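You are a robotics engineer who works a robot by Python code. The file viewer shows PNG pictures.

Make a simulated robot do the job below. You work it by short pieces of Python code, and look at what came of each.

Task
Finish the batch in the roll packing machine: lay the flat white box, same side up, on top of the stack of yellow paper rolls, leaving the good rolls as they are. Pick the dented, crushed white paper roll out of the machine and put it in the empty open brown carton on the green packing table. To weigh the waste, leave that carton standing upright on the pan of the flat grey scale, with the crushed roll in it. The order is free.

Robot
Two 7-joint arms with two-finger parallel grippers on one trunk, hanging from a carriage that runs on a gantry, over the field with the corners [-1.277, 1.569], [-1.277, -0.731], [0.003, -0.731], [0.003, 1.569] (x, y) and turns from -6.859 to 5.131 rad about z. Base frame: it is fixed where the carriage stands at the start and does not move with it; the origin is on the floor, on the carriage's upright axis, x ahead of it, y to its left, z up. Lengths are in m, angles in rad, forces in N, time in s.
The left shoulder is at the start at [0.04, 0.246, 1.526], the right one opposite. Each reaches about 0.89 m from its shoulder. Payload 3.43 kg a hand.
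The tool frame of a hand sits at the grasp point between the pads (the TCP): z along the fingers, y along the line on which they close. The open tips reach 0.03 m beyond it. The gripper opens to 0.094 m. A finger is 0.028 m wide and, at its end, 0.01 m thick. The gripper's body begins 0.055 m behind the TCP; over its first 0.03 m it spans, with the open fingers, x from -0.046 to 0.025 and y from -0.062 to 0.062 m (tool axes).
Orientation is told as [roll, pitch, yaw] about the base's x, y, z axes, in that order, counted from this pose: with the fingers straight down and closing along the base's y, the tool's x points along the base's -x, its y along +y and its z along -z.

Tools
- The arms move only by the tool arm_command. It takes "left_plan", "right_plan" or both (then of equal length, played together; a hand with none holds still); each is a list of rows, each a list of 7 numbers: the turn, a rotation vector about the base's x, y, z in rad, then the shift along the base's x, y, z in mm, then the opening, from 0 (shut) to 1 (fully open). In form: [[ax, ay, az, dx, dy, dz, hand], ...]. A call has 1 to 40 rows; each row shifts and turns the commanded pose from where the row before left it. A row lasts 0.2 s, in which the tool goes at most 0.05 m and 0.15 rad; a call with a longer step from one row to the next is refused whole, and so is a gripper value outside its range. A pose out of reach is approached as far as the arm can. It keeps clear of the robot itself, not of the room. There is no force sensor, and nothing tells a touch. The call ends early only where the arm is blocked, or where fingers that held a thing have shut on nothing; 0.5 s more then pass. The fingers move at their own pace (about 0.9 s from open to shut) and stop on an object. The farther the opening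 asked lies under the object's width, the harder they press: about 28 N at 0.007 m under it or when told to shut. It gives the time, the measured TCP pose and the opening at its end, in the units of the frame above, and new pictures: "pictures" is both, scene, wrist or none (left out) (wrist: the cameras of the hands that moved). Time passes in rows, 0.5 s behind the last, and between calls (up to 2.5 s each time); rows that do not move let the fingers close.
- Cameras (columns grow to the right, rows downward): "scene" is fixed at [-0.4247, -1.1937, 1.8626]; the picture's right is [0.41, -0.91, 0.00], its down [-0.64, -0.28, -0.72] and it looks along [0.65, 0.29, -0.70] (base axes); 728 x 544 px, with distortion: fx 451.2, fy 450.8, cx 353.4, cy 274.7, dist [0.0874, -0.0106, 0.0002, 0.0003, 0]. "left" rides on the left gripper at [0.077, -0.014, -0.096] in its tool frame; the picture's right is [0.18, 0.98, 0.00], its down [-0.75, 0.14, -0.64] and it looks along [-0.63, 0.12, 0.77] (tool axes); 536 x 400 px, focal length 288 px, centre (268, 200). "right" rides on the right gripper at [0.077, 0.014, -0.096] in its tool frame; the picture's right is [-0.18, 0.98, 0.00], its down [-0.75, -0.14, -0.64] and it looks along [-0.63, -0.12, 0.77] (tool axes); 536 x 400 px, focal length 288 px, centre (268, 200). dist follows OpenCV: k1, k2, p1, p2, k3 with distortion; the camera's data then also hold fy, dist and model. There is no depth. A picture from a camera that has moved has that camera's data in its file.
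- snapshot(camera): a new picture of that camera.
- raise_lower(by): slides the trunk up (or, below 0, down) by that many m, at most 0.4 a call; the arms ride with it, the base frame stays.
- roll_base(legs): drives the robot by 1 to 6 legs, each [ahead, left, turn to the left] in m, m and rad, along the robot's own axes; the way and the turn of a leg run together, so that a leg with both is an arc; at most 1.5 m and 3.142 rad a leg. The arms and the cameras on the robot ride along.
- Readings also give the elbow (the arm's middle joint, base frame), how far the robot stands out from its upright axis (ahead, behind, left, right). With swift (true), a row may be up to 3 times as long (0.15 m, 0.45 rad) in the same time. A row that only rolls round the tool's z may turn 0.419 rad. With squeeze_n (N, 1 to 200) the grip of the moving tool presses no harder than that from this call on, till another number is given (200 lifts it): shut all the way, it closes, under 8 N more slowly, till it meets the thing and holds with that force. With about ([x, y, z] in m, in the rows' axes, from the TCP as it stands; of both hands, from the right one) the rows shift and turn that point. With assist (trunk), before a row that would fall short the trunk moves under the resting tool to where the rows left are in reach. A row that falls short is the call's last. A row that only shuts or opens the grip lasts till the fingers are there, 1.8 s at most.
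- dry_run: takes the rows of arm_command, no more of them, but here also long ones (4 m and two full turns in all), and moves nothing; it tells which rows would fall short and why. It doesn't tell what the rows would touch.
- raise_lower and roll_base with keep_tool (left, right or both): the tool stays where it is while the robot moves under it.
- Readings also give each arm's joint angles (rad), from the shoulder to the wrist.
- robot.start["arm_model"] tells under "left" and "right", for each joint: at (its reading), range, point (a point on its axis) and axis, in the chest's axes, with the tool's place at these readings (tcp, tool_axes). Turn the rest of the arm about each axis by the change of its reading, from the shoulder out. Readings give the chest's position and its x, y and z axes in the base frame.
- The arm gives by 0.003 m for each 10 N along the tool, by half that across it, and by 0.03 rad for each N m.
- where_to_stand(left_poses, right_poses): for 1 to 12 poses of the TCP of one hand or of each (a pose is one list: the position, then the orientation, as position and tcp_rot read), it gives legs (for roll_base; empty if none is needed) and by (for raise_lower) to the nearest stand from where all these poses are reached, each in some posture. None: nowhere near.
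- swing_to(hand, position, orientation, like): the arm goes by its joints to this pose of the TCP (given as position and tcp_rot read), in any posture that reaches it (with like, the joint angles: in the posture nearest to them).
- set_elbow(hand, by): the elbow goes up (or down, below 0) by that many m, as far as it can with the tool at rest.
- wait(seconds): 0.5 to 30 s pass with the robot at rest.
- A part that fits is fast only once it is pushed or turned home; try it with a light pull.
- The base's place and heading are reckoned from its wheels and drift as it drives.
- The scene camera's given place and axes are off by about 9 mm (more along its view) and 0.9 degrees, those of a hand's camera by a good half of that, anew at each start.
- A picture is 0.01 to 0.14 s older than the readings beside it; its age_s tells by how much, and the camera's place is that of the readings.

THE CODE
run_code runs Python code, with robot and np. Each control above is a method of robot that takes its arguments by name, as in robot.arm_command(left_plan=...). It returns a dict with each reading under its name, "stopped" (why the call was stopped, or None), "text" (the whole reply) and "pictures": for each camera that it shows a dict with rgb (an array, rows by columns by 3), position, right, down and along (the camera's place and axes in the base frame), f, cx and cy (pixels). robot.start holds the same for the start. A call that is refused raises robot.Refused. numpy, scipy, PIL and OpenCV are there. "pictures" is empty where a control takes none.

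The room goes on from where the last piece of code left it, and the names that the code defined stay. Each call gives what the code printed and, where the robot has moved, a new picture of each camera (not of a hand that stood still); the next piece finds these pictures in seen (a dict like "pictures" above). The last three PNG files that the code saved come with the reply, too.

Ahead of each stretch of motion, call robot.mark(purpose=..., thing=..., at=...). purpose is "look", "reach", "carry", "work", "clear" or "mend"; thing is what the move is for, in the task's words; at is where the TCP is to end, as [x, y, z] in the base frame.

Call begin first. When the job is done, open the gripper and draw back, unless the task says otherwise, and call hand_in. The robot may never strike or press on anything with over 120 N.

Request:
begin()

```text
The code runs in /workdir/runs/start0.
clock: 0.0
left_position: [0.64, -0.0365, 1.3484]
left_tcp_rot: [-0.002, 0.002, -0.001]
left_grip_width: 0.0941
left_joint angles: [1.114, -0.403, -0.166, 0.848, -0.058, -2.0, 0.485]
left_elbow: [0.3307, 0.1089, 1.4156]
right_position: [0.3967, -0.5044, 1.3289]
right_tcp_rot: [0.0, 0.002, -0.001]
right_grip_width: 0.0941
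right_joint angles: [-0.321, 2.03, 0.166, 1.871, -1.258, 0.358, 2.042]
right_elbow: [0.1176, -0.547, 1.6638]
trunk travel left (down, up): [-0.679, 0.102]
robot x, y, heading: [-0.0046, 0.0009, 0.0]
stands out: [0.693, 0.094, 0.321, 0.627]
chest position: [-0.0005, -0.0007, 1.526]
chest axes: [[1.0, 0.0, 0.0], [0.0, 1.0, 0.0], [0.0, 0.0, 1.0]]
at 0 s; pictures: scene, right, left
```

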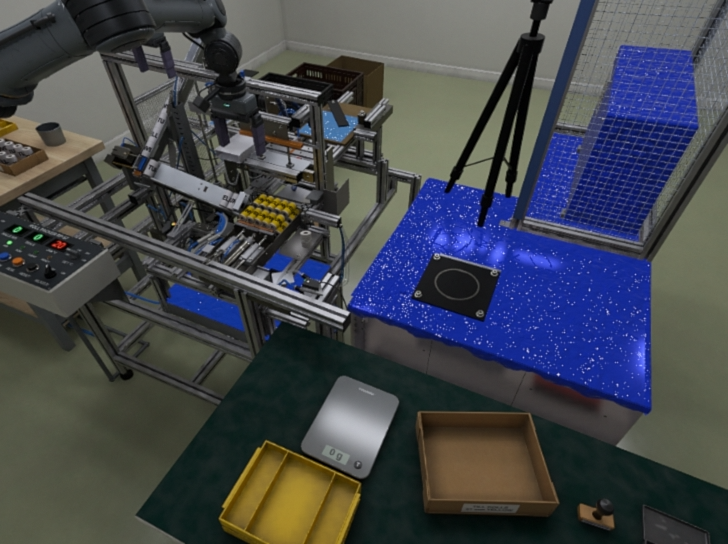

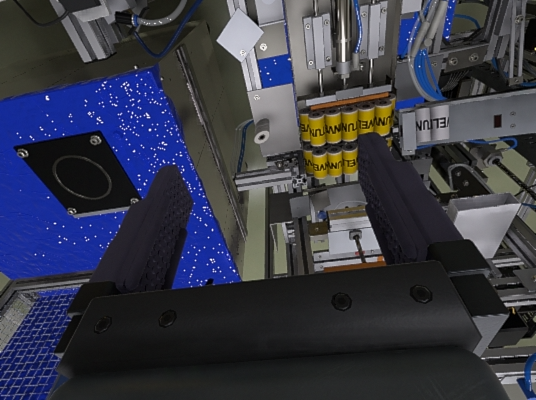

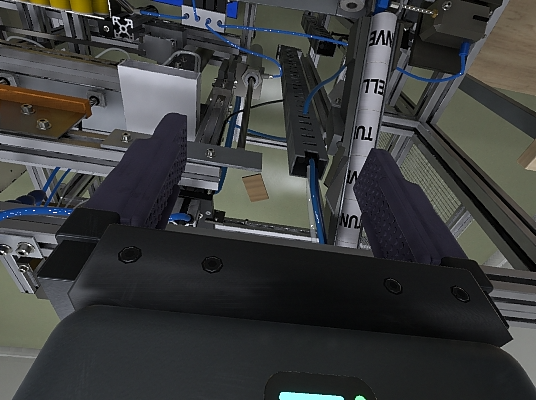

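```python
from PIL import Image
import json
S=robot.start
for k,v in S.items():
    if k not in('pictures','text'): print(k,v)
for c,p in S['pictures'].items():
    print(c,{k:v for k,v in p.items() if k!='rgb'})
def crop(p,box,s,name):
    im=Image.fromarray(p['rgb']).crop(box)
    im=im.resize((int(im.width*s),int(im.height*s)),Image.BICUBIC); im.save(name)
crop(S['pictures']['scene'],(130,60,410,330),4,'a.png')
crop(S['pictures']['right'],(200,0,536,280),3.6,'b.png')
crop(S['pictures']['left'],(0,0,400,270),3,'c.png')
```

```text
stopped None
clock 0.0
left_position [0.64, -0.0365, 1.3484]
left_tcp_rot [-0.002, 0.002, -0.001]
left_grip_width 0.0941
left_joint angles [1.114, -0.403, -0.166, 0.848, -0.058, -2.0, 0.485]
left_elbow [0.3307, 0.1089, 1.4156]
right_position [0.3967, -0.5044, 1.3289]
right_tcp_rot [0.0, 0.002, -0.001]
right_grip_width 0.0941
right_joint angles [-0.321, 2.03, 0.166, 1.871, -1.258, 0.358, 2.042]
right_elbow [0.1176, -0.547, 1.6638]
trunk travel left (down, up) [-0.679, 0.102]
robot x, y, heading [-0.0046, 0.0009, 0.0]
stands out [0.693, 0.094, 0.321, 0.627]
chest position [-0.0005, -0.0007, 1.526]
chest axes [[1.0, 0.0, 0.0], [0.0, 1.0, 0.0], [0.0, 0.0, 1.0]]
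arm_model {'left': {'at': [1.11282, -0.40352, -0.16528, 0.84806, -0.05672, -2.00015, 0.4852], 'range': [[-1.15192, 2.96706], [-0.40143, 2.56563], [-2.56563, 2.56563], [0.03491, 2.51327], [-1.46608, 1.46608], [-2.00713, 2.00713], [-3.00197, 3.00197]], 'point': [[0.04, 0.1732, 0.0], [0.04, 0.2462, 0.0], [0.1238, 0.2063, -0.0413], [0.3313, 0.1084, -0.1092], [0.5775, -0.0033, -0.0199], [0.6404, -0.0364, 0.0127], [0.6404, -0.0364, -0.0423]], 'axis': [[0.0, -1.0, 0.0], [0.4422, 0.0, 0.8969], [-0.8249, 0.3926, 0.4067], [-0.4201, -0.9072, 0.0238], [-0.3685, 0.1945, 0.9091], [-0.4665, -0.8845, 0.0001], [-0.0003, 0.0003, 1.0]], 'slides': [False, False, False, False, False, False, False], 'tcp': [0.6405, -0.0365, -0.1773], 'tool_axes': [[-1.0, 0.0001, -0.0003], [0.0001, 1.0, -0.0003], [0.0003, -0.0003, -1.0]]}, 'right': {'at': [-0.32149, 2.02964, 0.16616, 1.87134, -1.25873, 0.35849, 2.04134], 'range': [[-1.15192, 2.96706], [-0.40143, 2.56563], [-2.56563, 2.56563], [0.03491, 2.51327], [-1.46608, 1.46608], [-2.00713, 2.00713], [-3.00197, 3.00197]], 'point': [[0.04, -0.1732, 0.0], [0.04, -0.2462, 0.0], [0.0542, -0.3373, 0.0427], [0.1181, -0.5477, 0.137], [0.3853, -0.4788, 0.0666], [0.3977, -0.5032, -0.0066], [0.3977, -0.5032, -0.0616]], 'axis': [[0.0, -1.0, 0.0], [-0.9488, 0.0, 0.316], [0.1399, -0.8966, 0.4202], [0.1225, 0.4368, 0.8912], [0.4246, -0.8347, 0.3507], [0.8913, 0.4534, -0.0001], [-0.0002, 0.0001, -1.0]], 'slides': [False, False, False, False, False, False, False], 'tcp': [0.3977, -0.5032, -0.1966], 'tool_axes': [[-1.0, 0.0, 0.0002], [0.0, 1.0, 0.0001], [-0.0002, 0.0001, -1.0]]}}
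scene {'position': array([-0.4247, -1.1937,  1.8626]), 'right': array([ 0.4072, -0.9133,  0.    ]), 'down': array([-0.6384, -0.2846, -0.7152]), 'along': array([ 0.6532,  0.2913, -0.6989]), 'f': 451.2, 'cx': 353.4, 'cy': 274.7, 'fy': 450.8, 'dist': array([ 0.0874, -0.0106,  0.0002,  0.0003,  0.    ]), 'model': 'radial', 'age_s': 0.105}
right {'position': array([ 0.3195, -0.49  ,  1.4242]), 'right': array([ 0.185 ,  0.9827, -0.    ]), 'down': array([ 0.7536, -0.1418,  0.6418]), 'along': array([ 0.6308, -0.1188, -0.7668]), 'f': 287.7, 'cx': 268.0, 'cy': 200.0, 'age_s': 0.044}
left {'position': array([ 0.5637, -0.0509,  1.4444]), 'right': array([-1.853e-01,  9.827e-01, -9.000e-04]), 'down': array([0.7538, 0.1428, 0.6414]), 'along': array([ 0.6305,  0.1182, -0.7671]), 'f': 287.7, 'cx': 268.0, 'cy': 200.0, 'age_s': 0.044}
at 0 s; pictures: a.png, b.png, c.png
```

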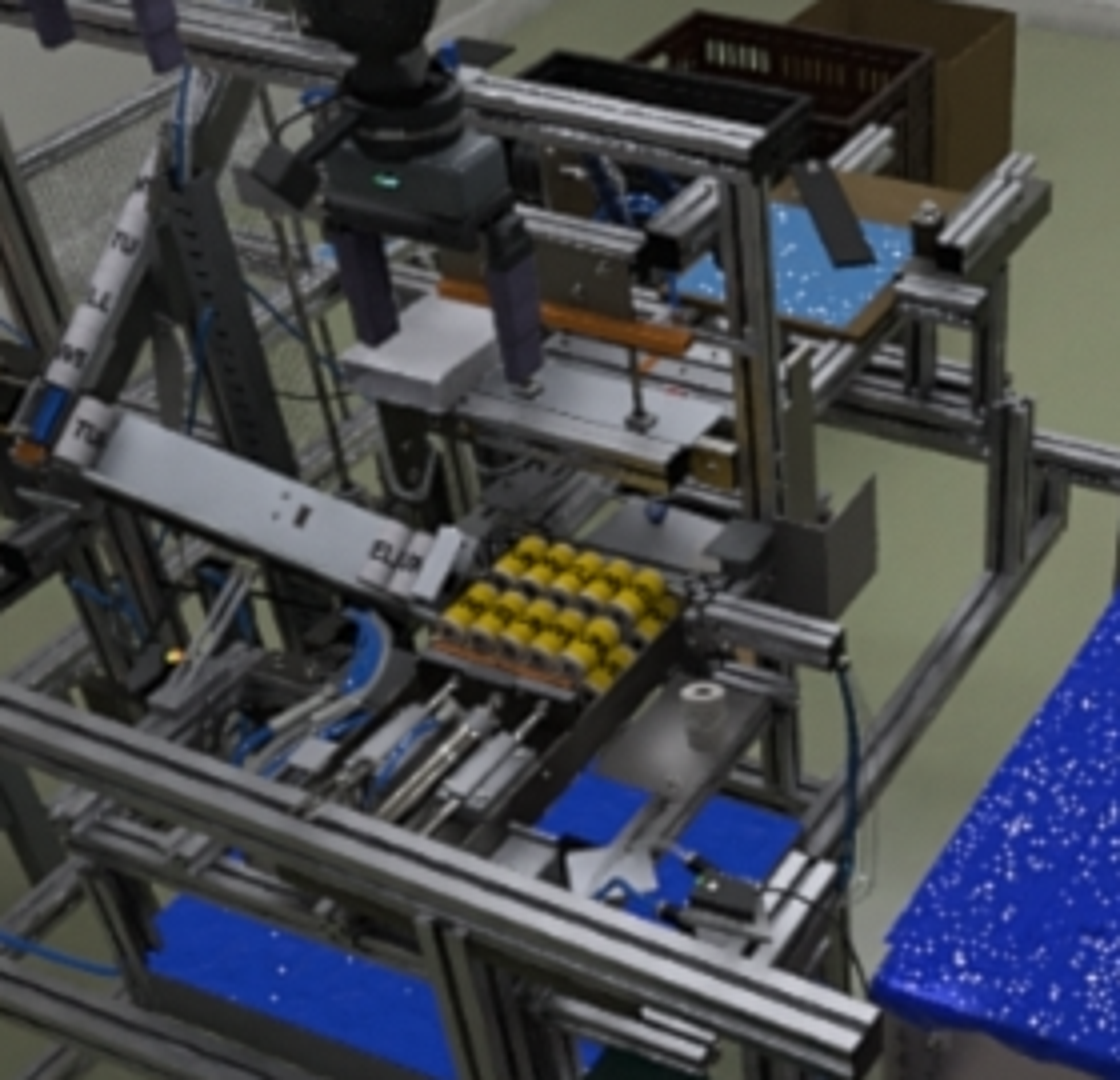

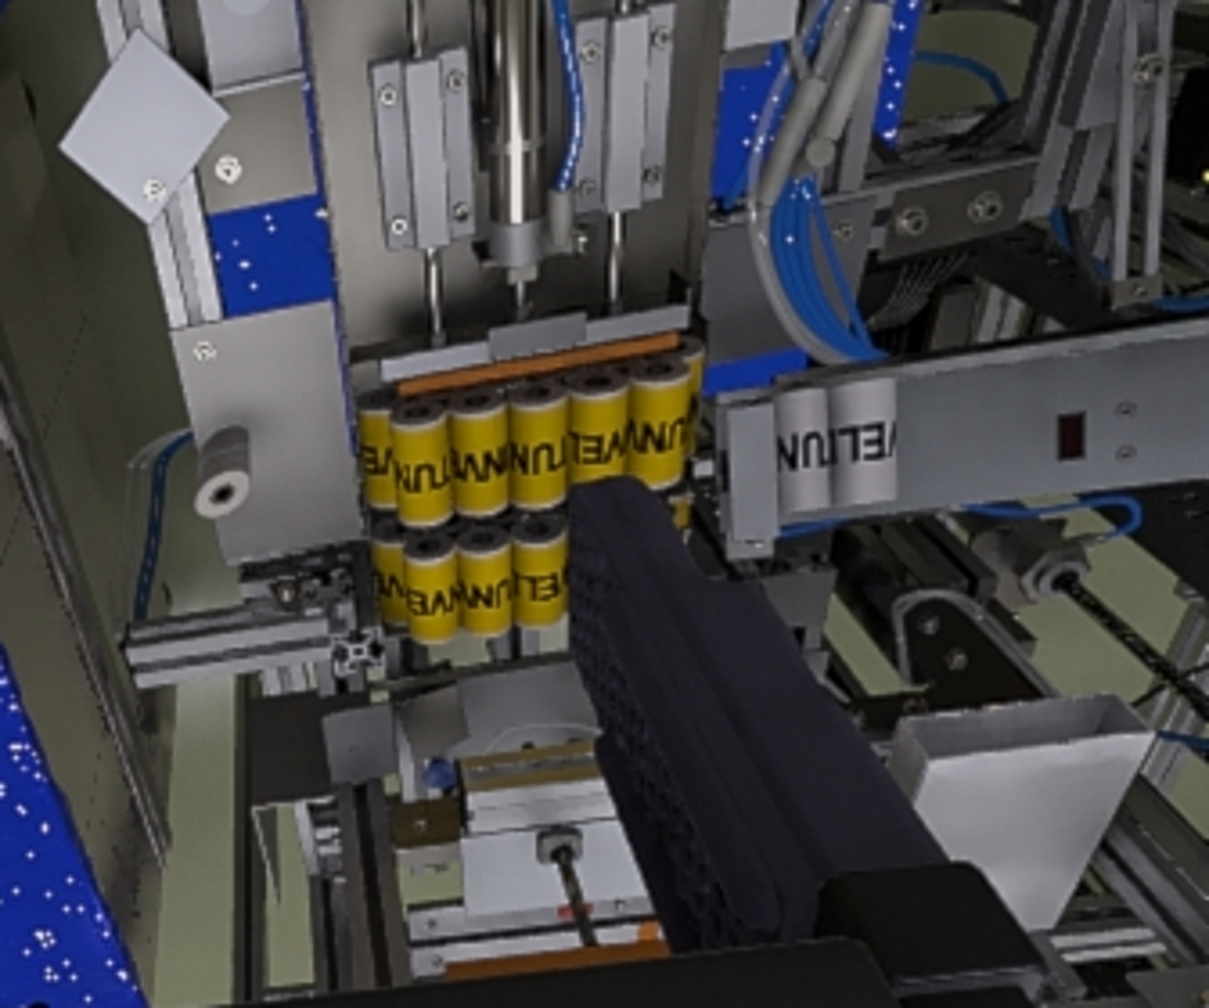

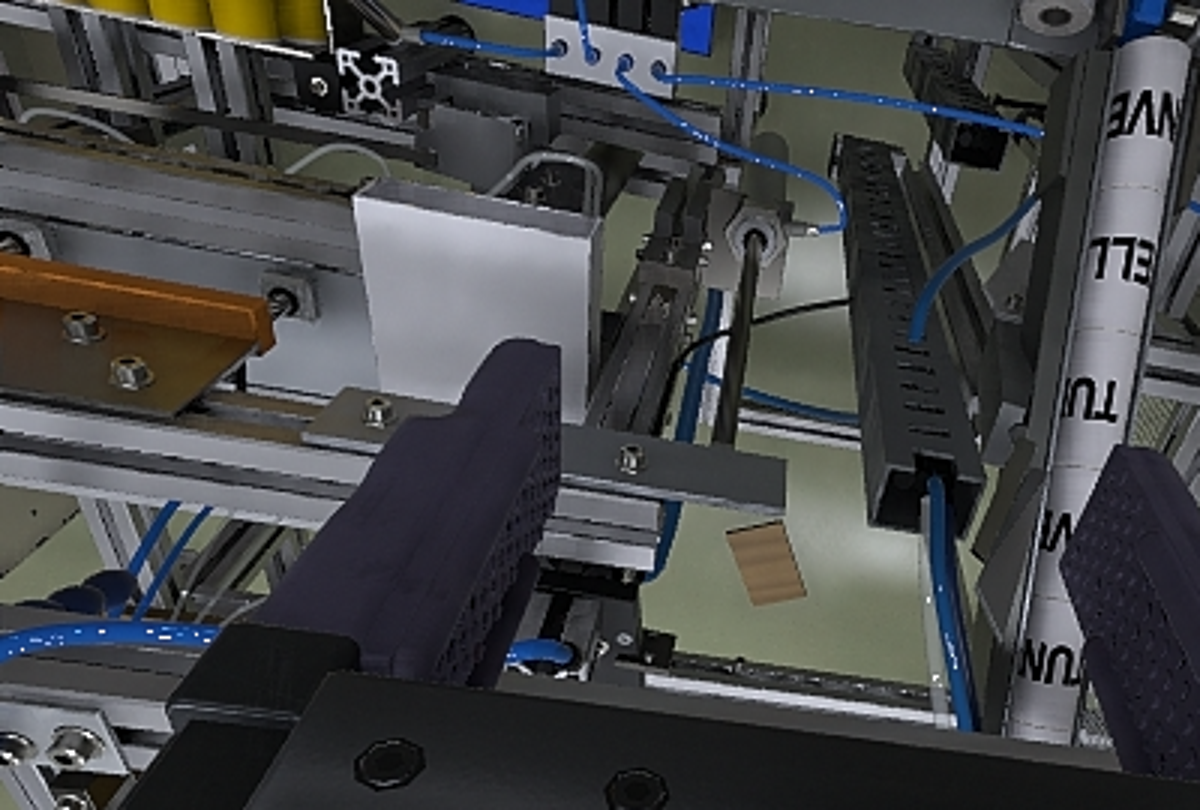

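```python
import cv2
from PIL import ImageDraw
from scipy.spatial.transform import Rotation as Rot
def ray(p,u,v):
    fy=p.get('fy',p['f'])
    if 'dist' in p:
        K=np.array([[p['f'],0,p['cx']],[0,fy,p['cy']],[0,0,1]])
        x,y=cv2.undistortPoints(np.array([[[u,v]]],float),K,np.array(p['dist'],float))[0,0]
    else: x,y=(u-p['cx'])/p['f'],(v-p['cy'])/fy
    d=x*np.array(p['right'])+y*np.array(p['down'])+np.array(p['along'])
    return np.array(p['position'],float),d/np.linalg.norm(d)
def proj(p,X):
    X=np.array(X,float)-np.array(p['position'])
    x,y,z=X@p['right'],X@p['down'],X@p['along']
    x/=z;y/=z
    if 'dist' in p:
        k1,k2,p1,p2,k3=p['dist'];r=x*x+y*y
        f=1+k1*r+k2*r*r+k3*r**3
        x,y=x*f+2*p1*x*y+p2*(r+2*x*x),y*f+p1*(r+2*y*y)+2*p2*x*y
    return np.array([p['f']*x+p['cx'],p.get('fy',p['f'])*y+p['cy']])
def tri(*obs):
    A=np.zeros((3,3));b=np.zeros(3);rs=[]
    for p,u,v in obs:
        o,d=ray(p,u,v);M=np.eye(3)-np.outer(d,d);A+=M;b+=M@o;rs.append((o,M))
    X=np.linalg.solve(A,b)
    return X.round(4),[round(float(np.linalg.norm(M@(X-o))),4) for o,M in rs]
def onz(p,u,v,z):
    o,d=ray(p,u,v);return (o+d*(z-o[2])/d[2]).round(4)
def crop(p,box,s,name,grid=10,pts=(),gamma=1.0):
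    a=p['rgb']
    if gamma!=1: a=(255*(a/255.)**gamma).astype(np.uint8)
    im=Image.fromarray(a).crop(box)
    im=im.resize((int(im.width*s),int(im.height*s)),Image.BICUBIC)
    d=ImageDraw.Draw(im)
    if grid:
        for u in range((box[0]//grid+1)*grid,box[2],grid):
            x=(u+.5-box[0])*s; d.line([(x,0),(x,8)],fill=(255,255,0)); d.text((x-8,9),str(u),fill=(255,255,0))
        for v in range((box[1]//grid+1)*grid,box[3],grid):
            y=(v+.5-box[1])*s; d.line([(0,y),(8,y)],fill=(255,255,0)); d.text((10,y-5),str(v),fill=(255,255,0))
    for X in pts:
        u,v=proj(p,X);x=(u+.5-box[0])*s;y=(v+.5-box[1])*s
        d.ellipse([x-3,y-3,x+3,y+3],outline=(255,0,0))
    im.save(name)
P0=S['pictures'];sc,r0,l0=P0['scene'],P0['right'],P0['left']
crop(sc,(200,110,340,260),7,'a.png')
crop(r0,(230,90,330,180),10,'b.png')
crop(r0,(420,170,536,280),9,'c.png')
```

```text
at 0 s; pictures: a.png, b.png, c.png
```

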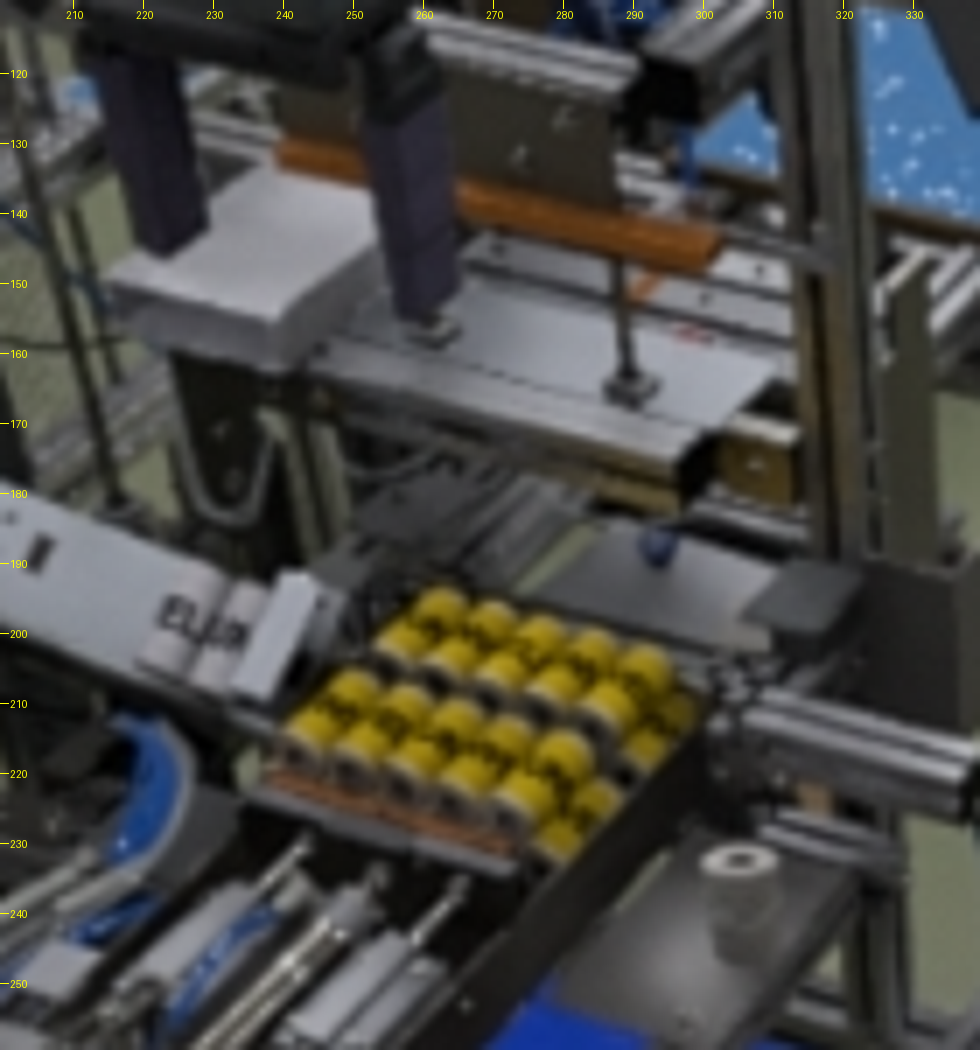

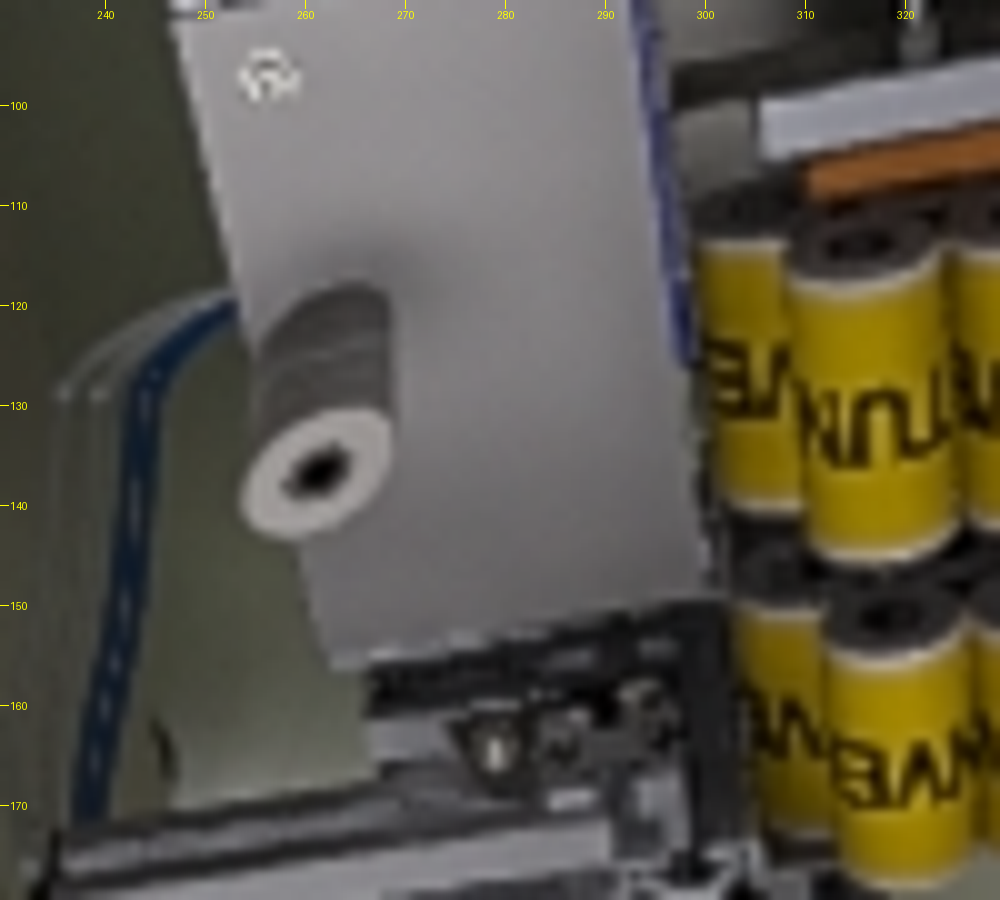

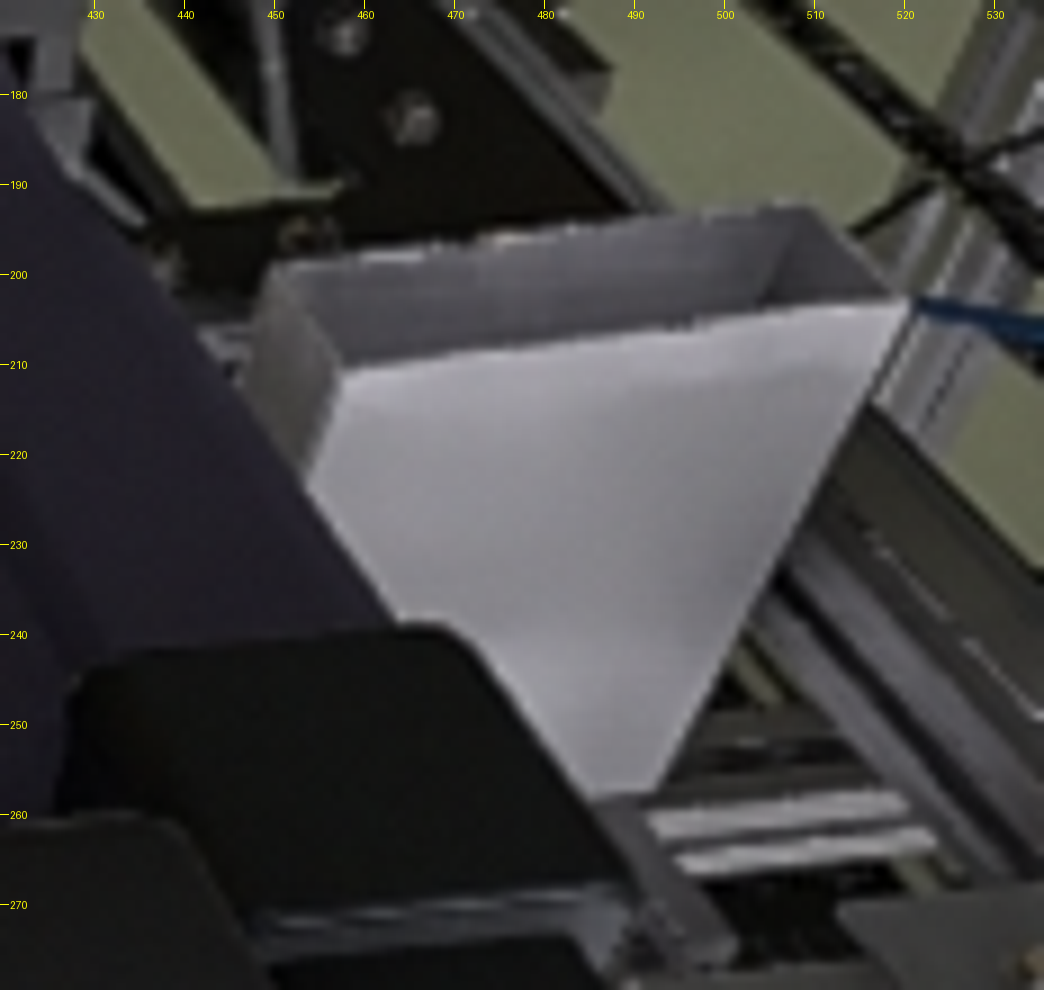

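```python
crop(l0,(100,45,220,160),9,'a.png')
crop(sc,(200,350,600,544),3.2,'b.png',grid=20)
crop(r0,(290,80,420,200),8,'c.png')
print('roll top',tri((sc,305,232.3),(r0,261.2,136.7)))
print('box near right top',tri((sc,238.5,155),(r0,457.5,210.5),(l0,118,65)))
print('box near left top',tri((sc,214.5,149),(r0,520.5,203),(l0,196,79)))
print('box near right bot',tri((sc,240,162.5),(r0,450,199),(l0,125,59)))
print('box near left bot',tri((sc,216.5,156.5),(r0,509,192.3),(l0,200,72)))
print('box far left top',tri((sc,236.5,133.5),(r0,492,257.5),(l0,194,140)))
```

```text
roll top (array([ 0.5917, -0.5573,  0.8976]), [0.0053, 0.0053])
box near right top (array([ 0.7147, -0.2305,  1.044 ]), [0.0137, 0.0067, 0.0114])
box near left top (array([ 0.7134, -0.1299,  1.0455]), [0.0145, 0.0069, 0.0122])
box near right bot (array([ 0.7134, -0.2311,  1.0157]), [0.0139, 0.0072, 0.0101])
box near left bot (array([ 0.7133, -0.1302,  1.016 ]), [0.0149, 0.0066, 0.0128])
box far left top (array([ 0.8259, -0.142 ,  1.0514]), [0.0195, 0.0194, 0.0344])
at 0 s; pictures: a.png, b.png, c.png
```

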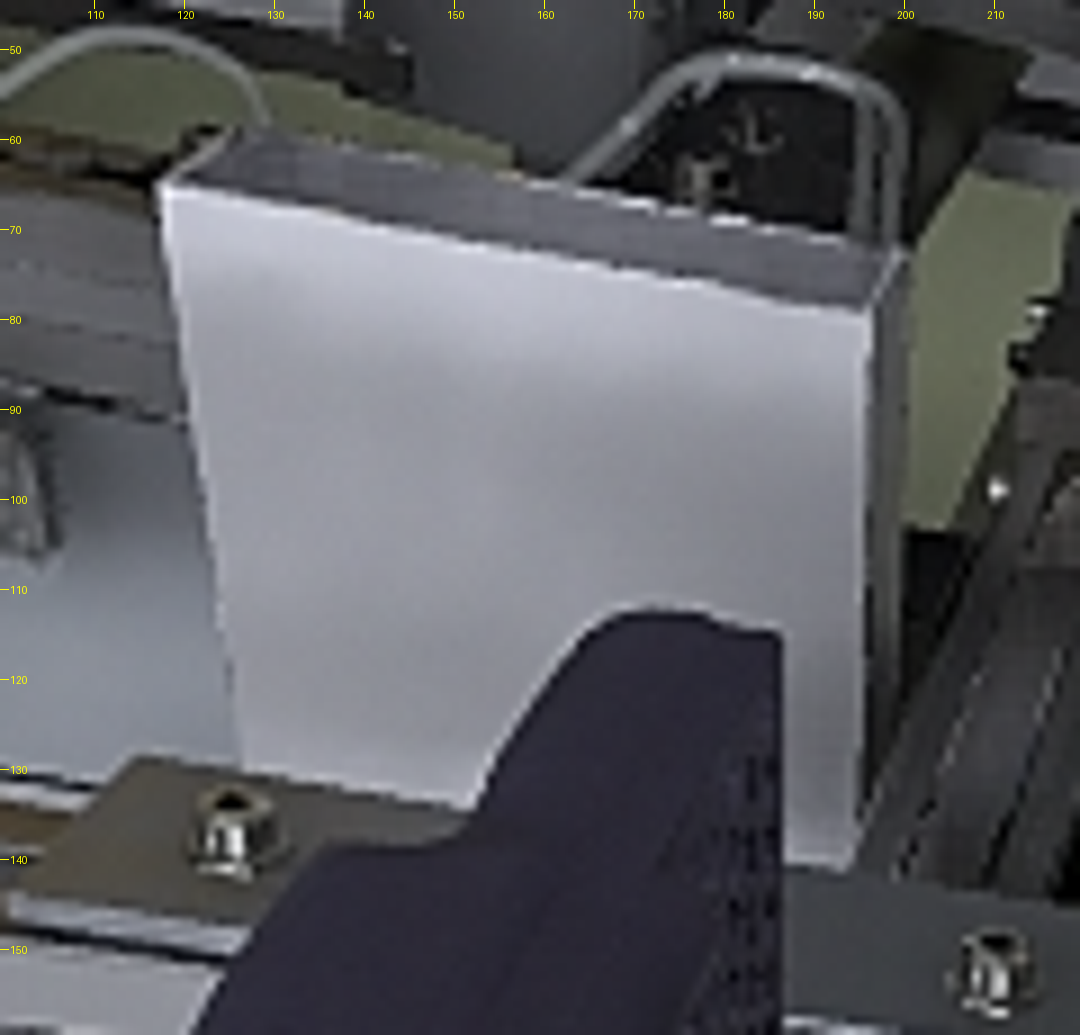

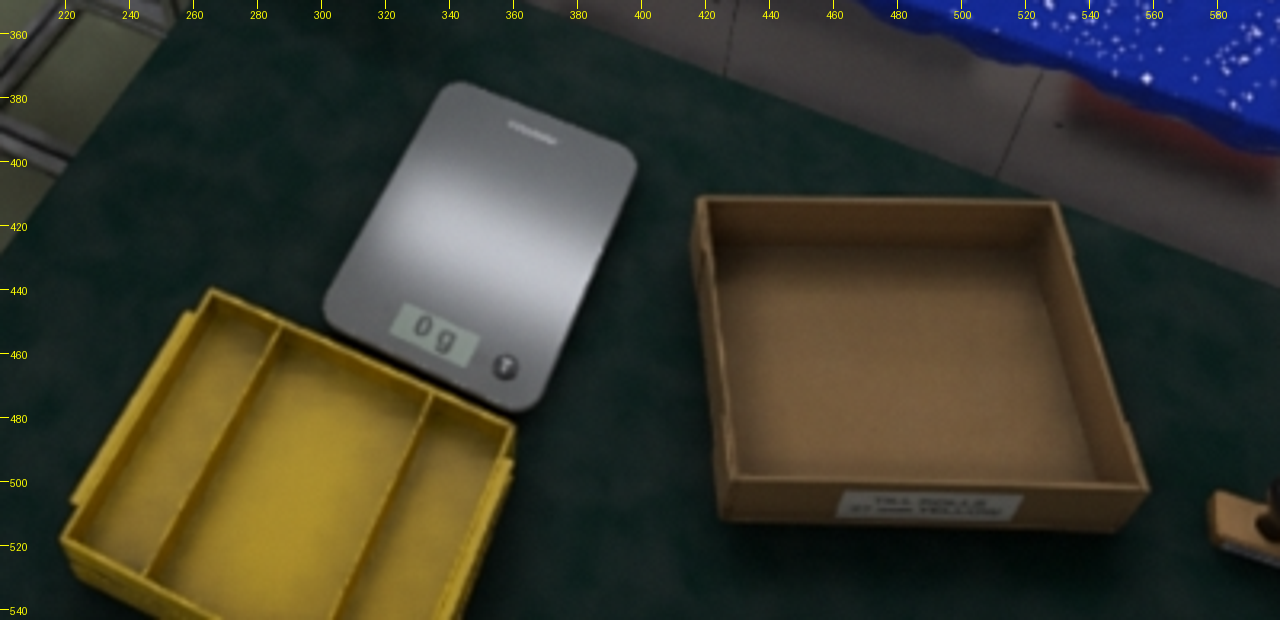

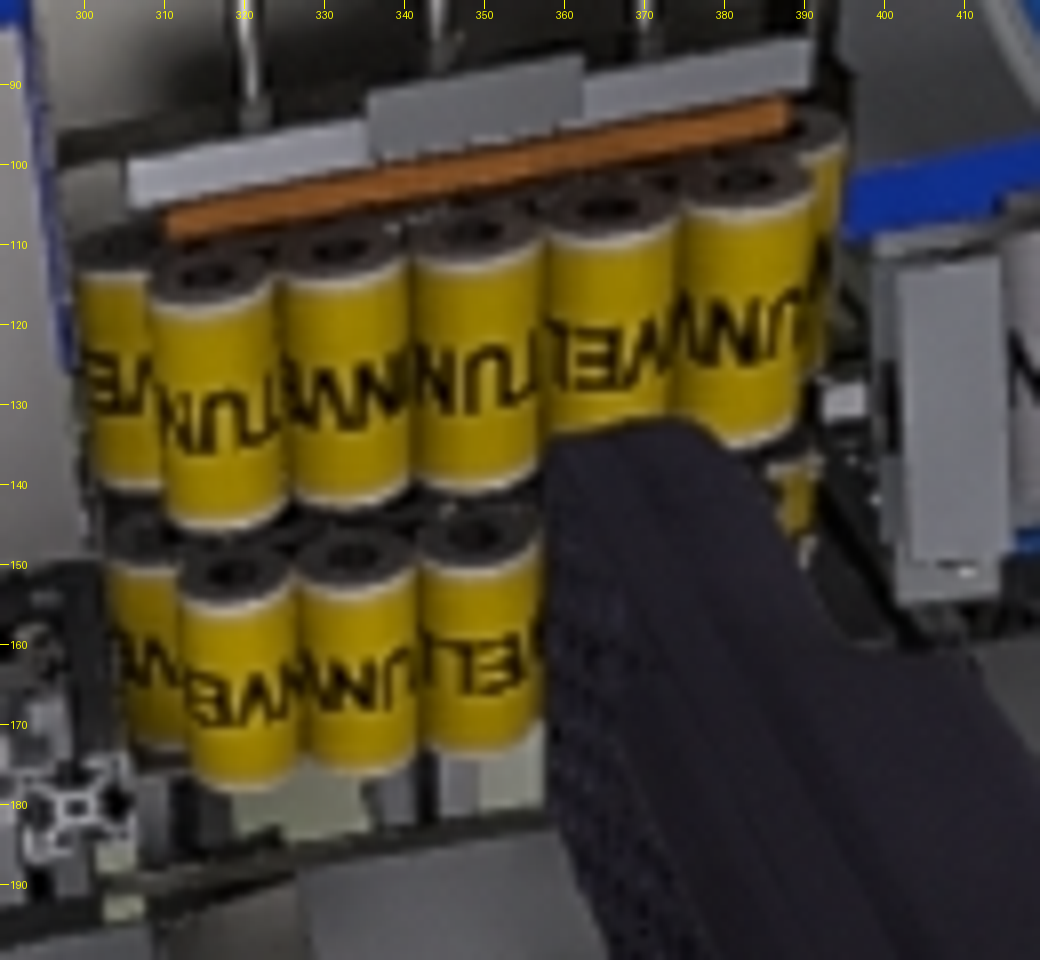

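```python
crop(r0,(0,0,270,230),4.4,'a.png',grid=20,gamma=.8)
crop(r0,(260,0,536,290),4.0,'b.png',grid=20,gamma=.7)
crop(sc,(120,140,360,330),5,'c.png',grid=10,gamma=.7)
```

```text
at 0 s; pictures: a.png, b.png, c.png
```

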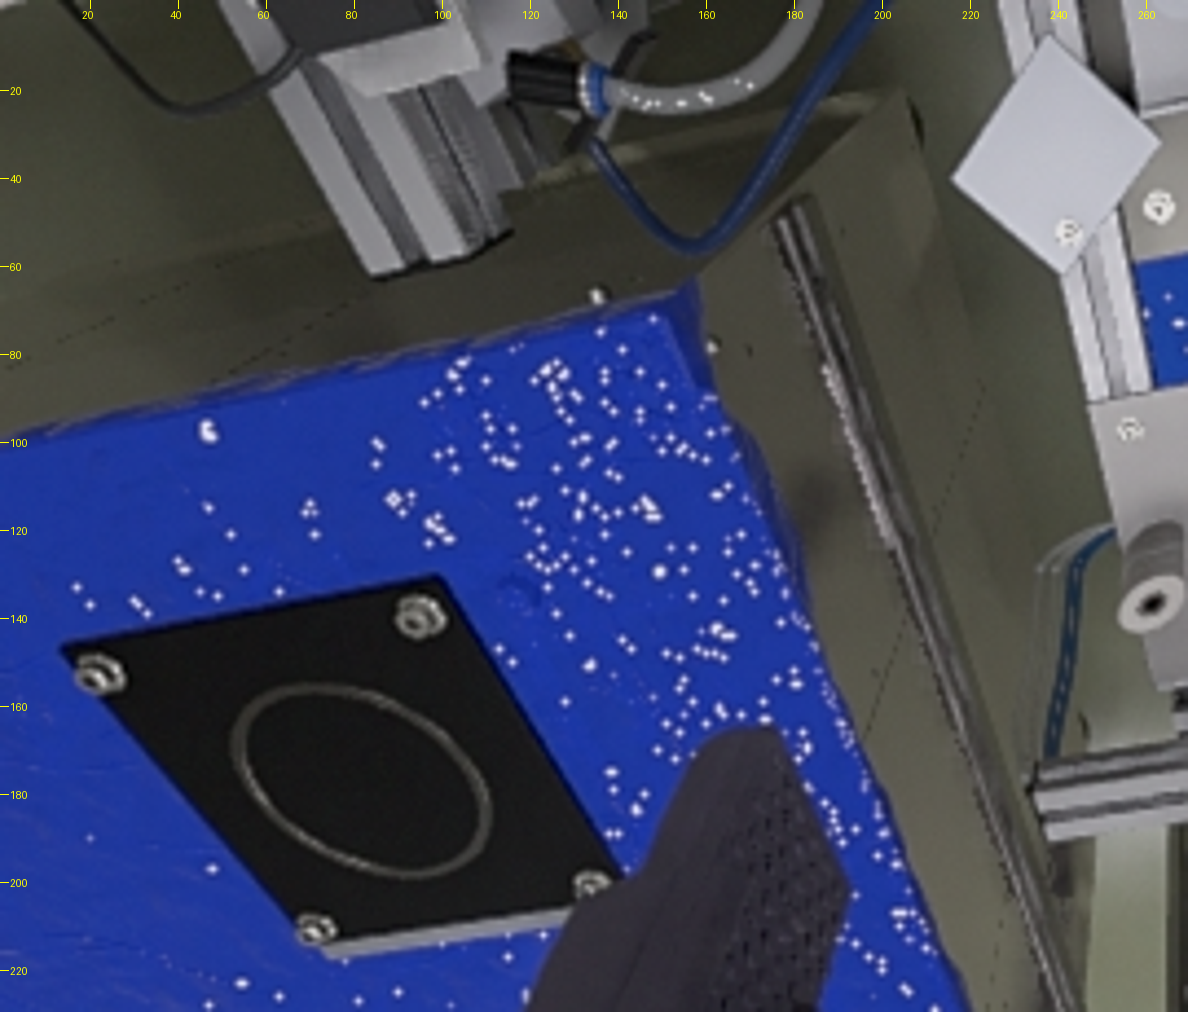

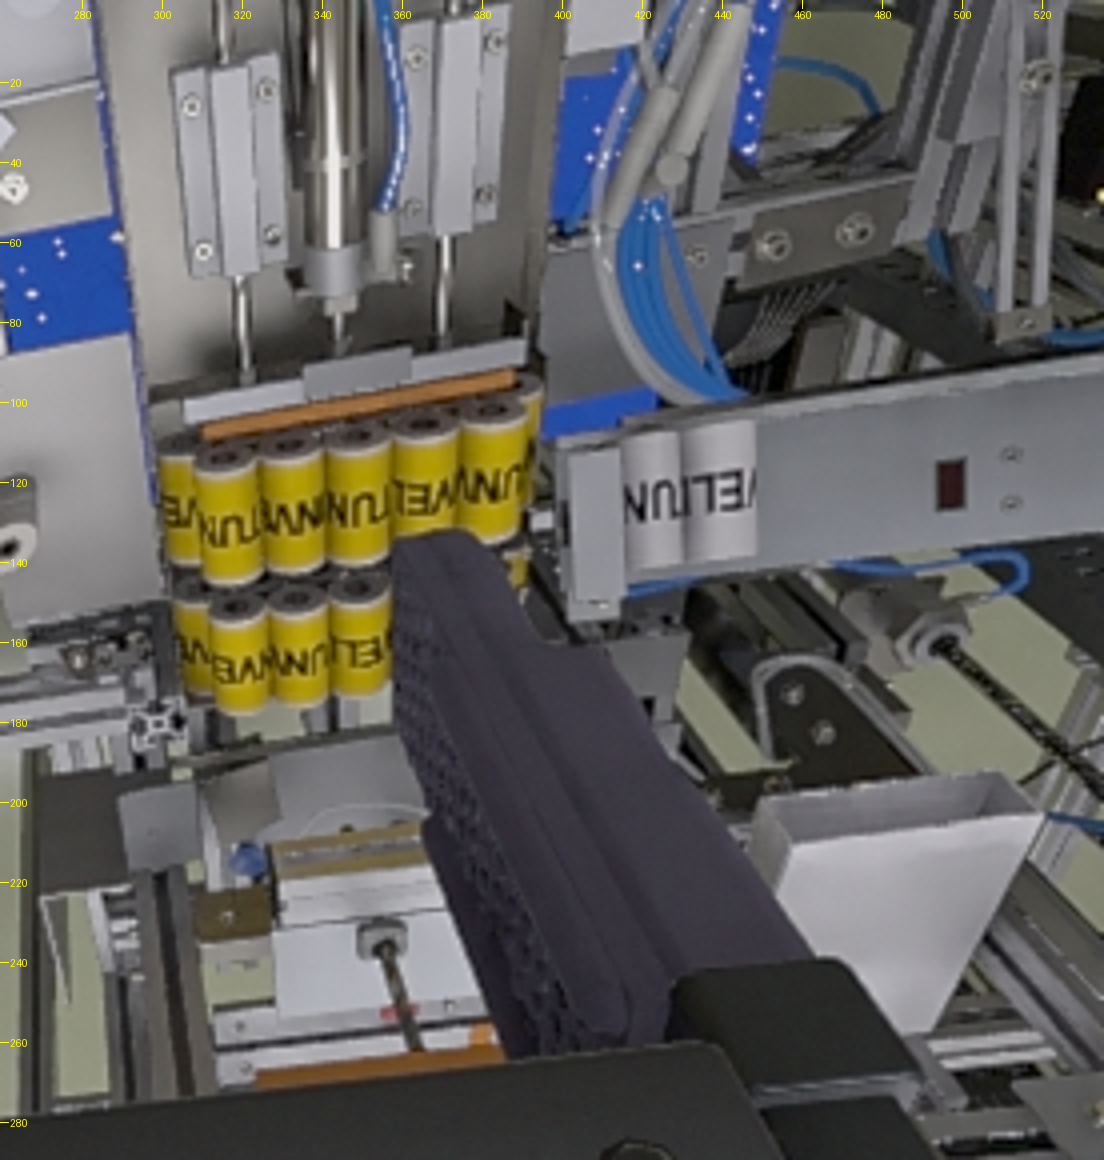

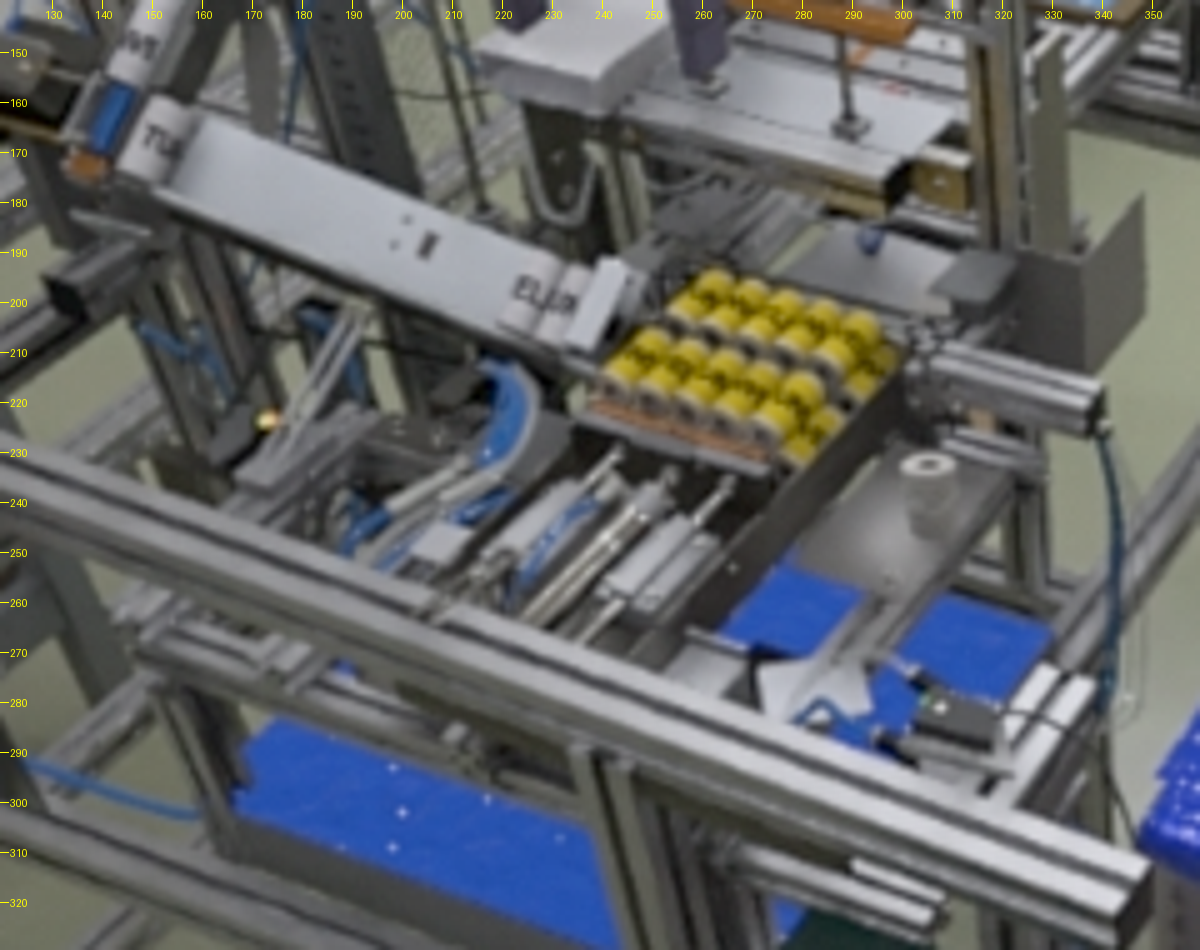

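```python
crop(l0,(0,0,280,240),4.4,'a.png',grid=20,gamma=.7)
crop(l0,(260,0,536,260),4.0,'b.png',grid=20,gamma=.7)
crop(sc,(90,0,350,200),5,'c.png',grid=10,gamma=.7)
```

```text
at 0 s; pictures: a.png, b.png, c.png
```

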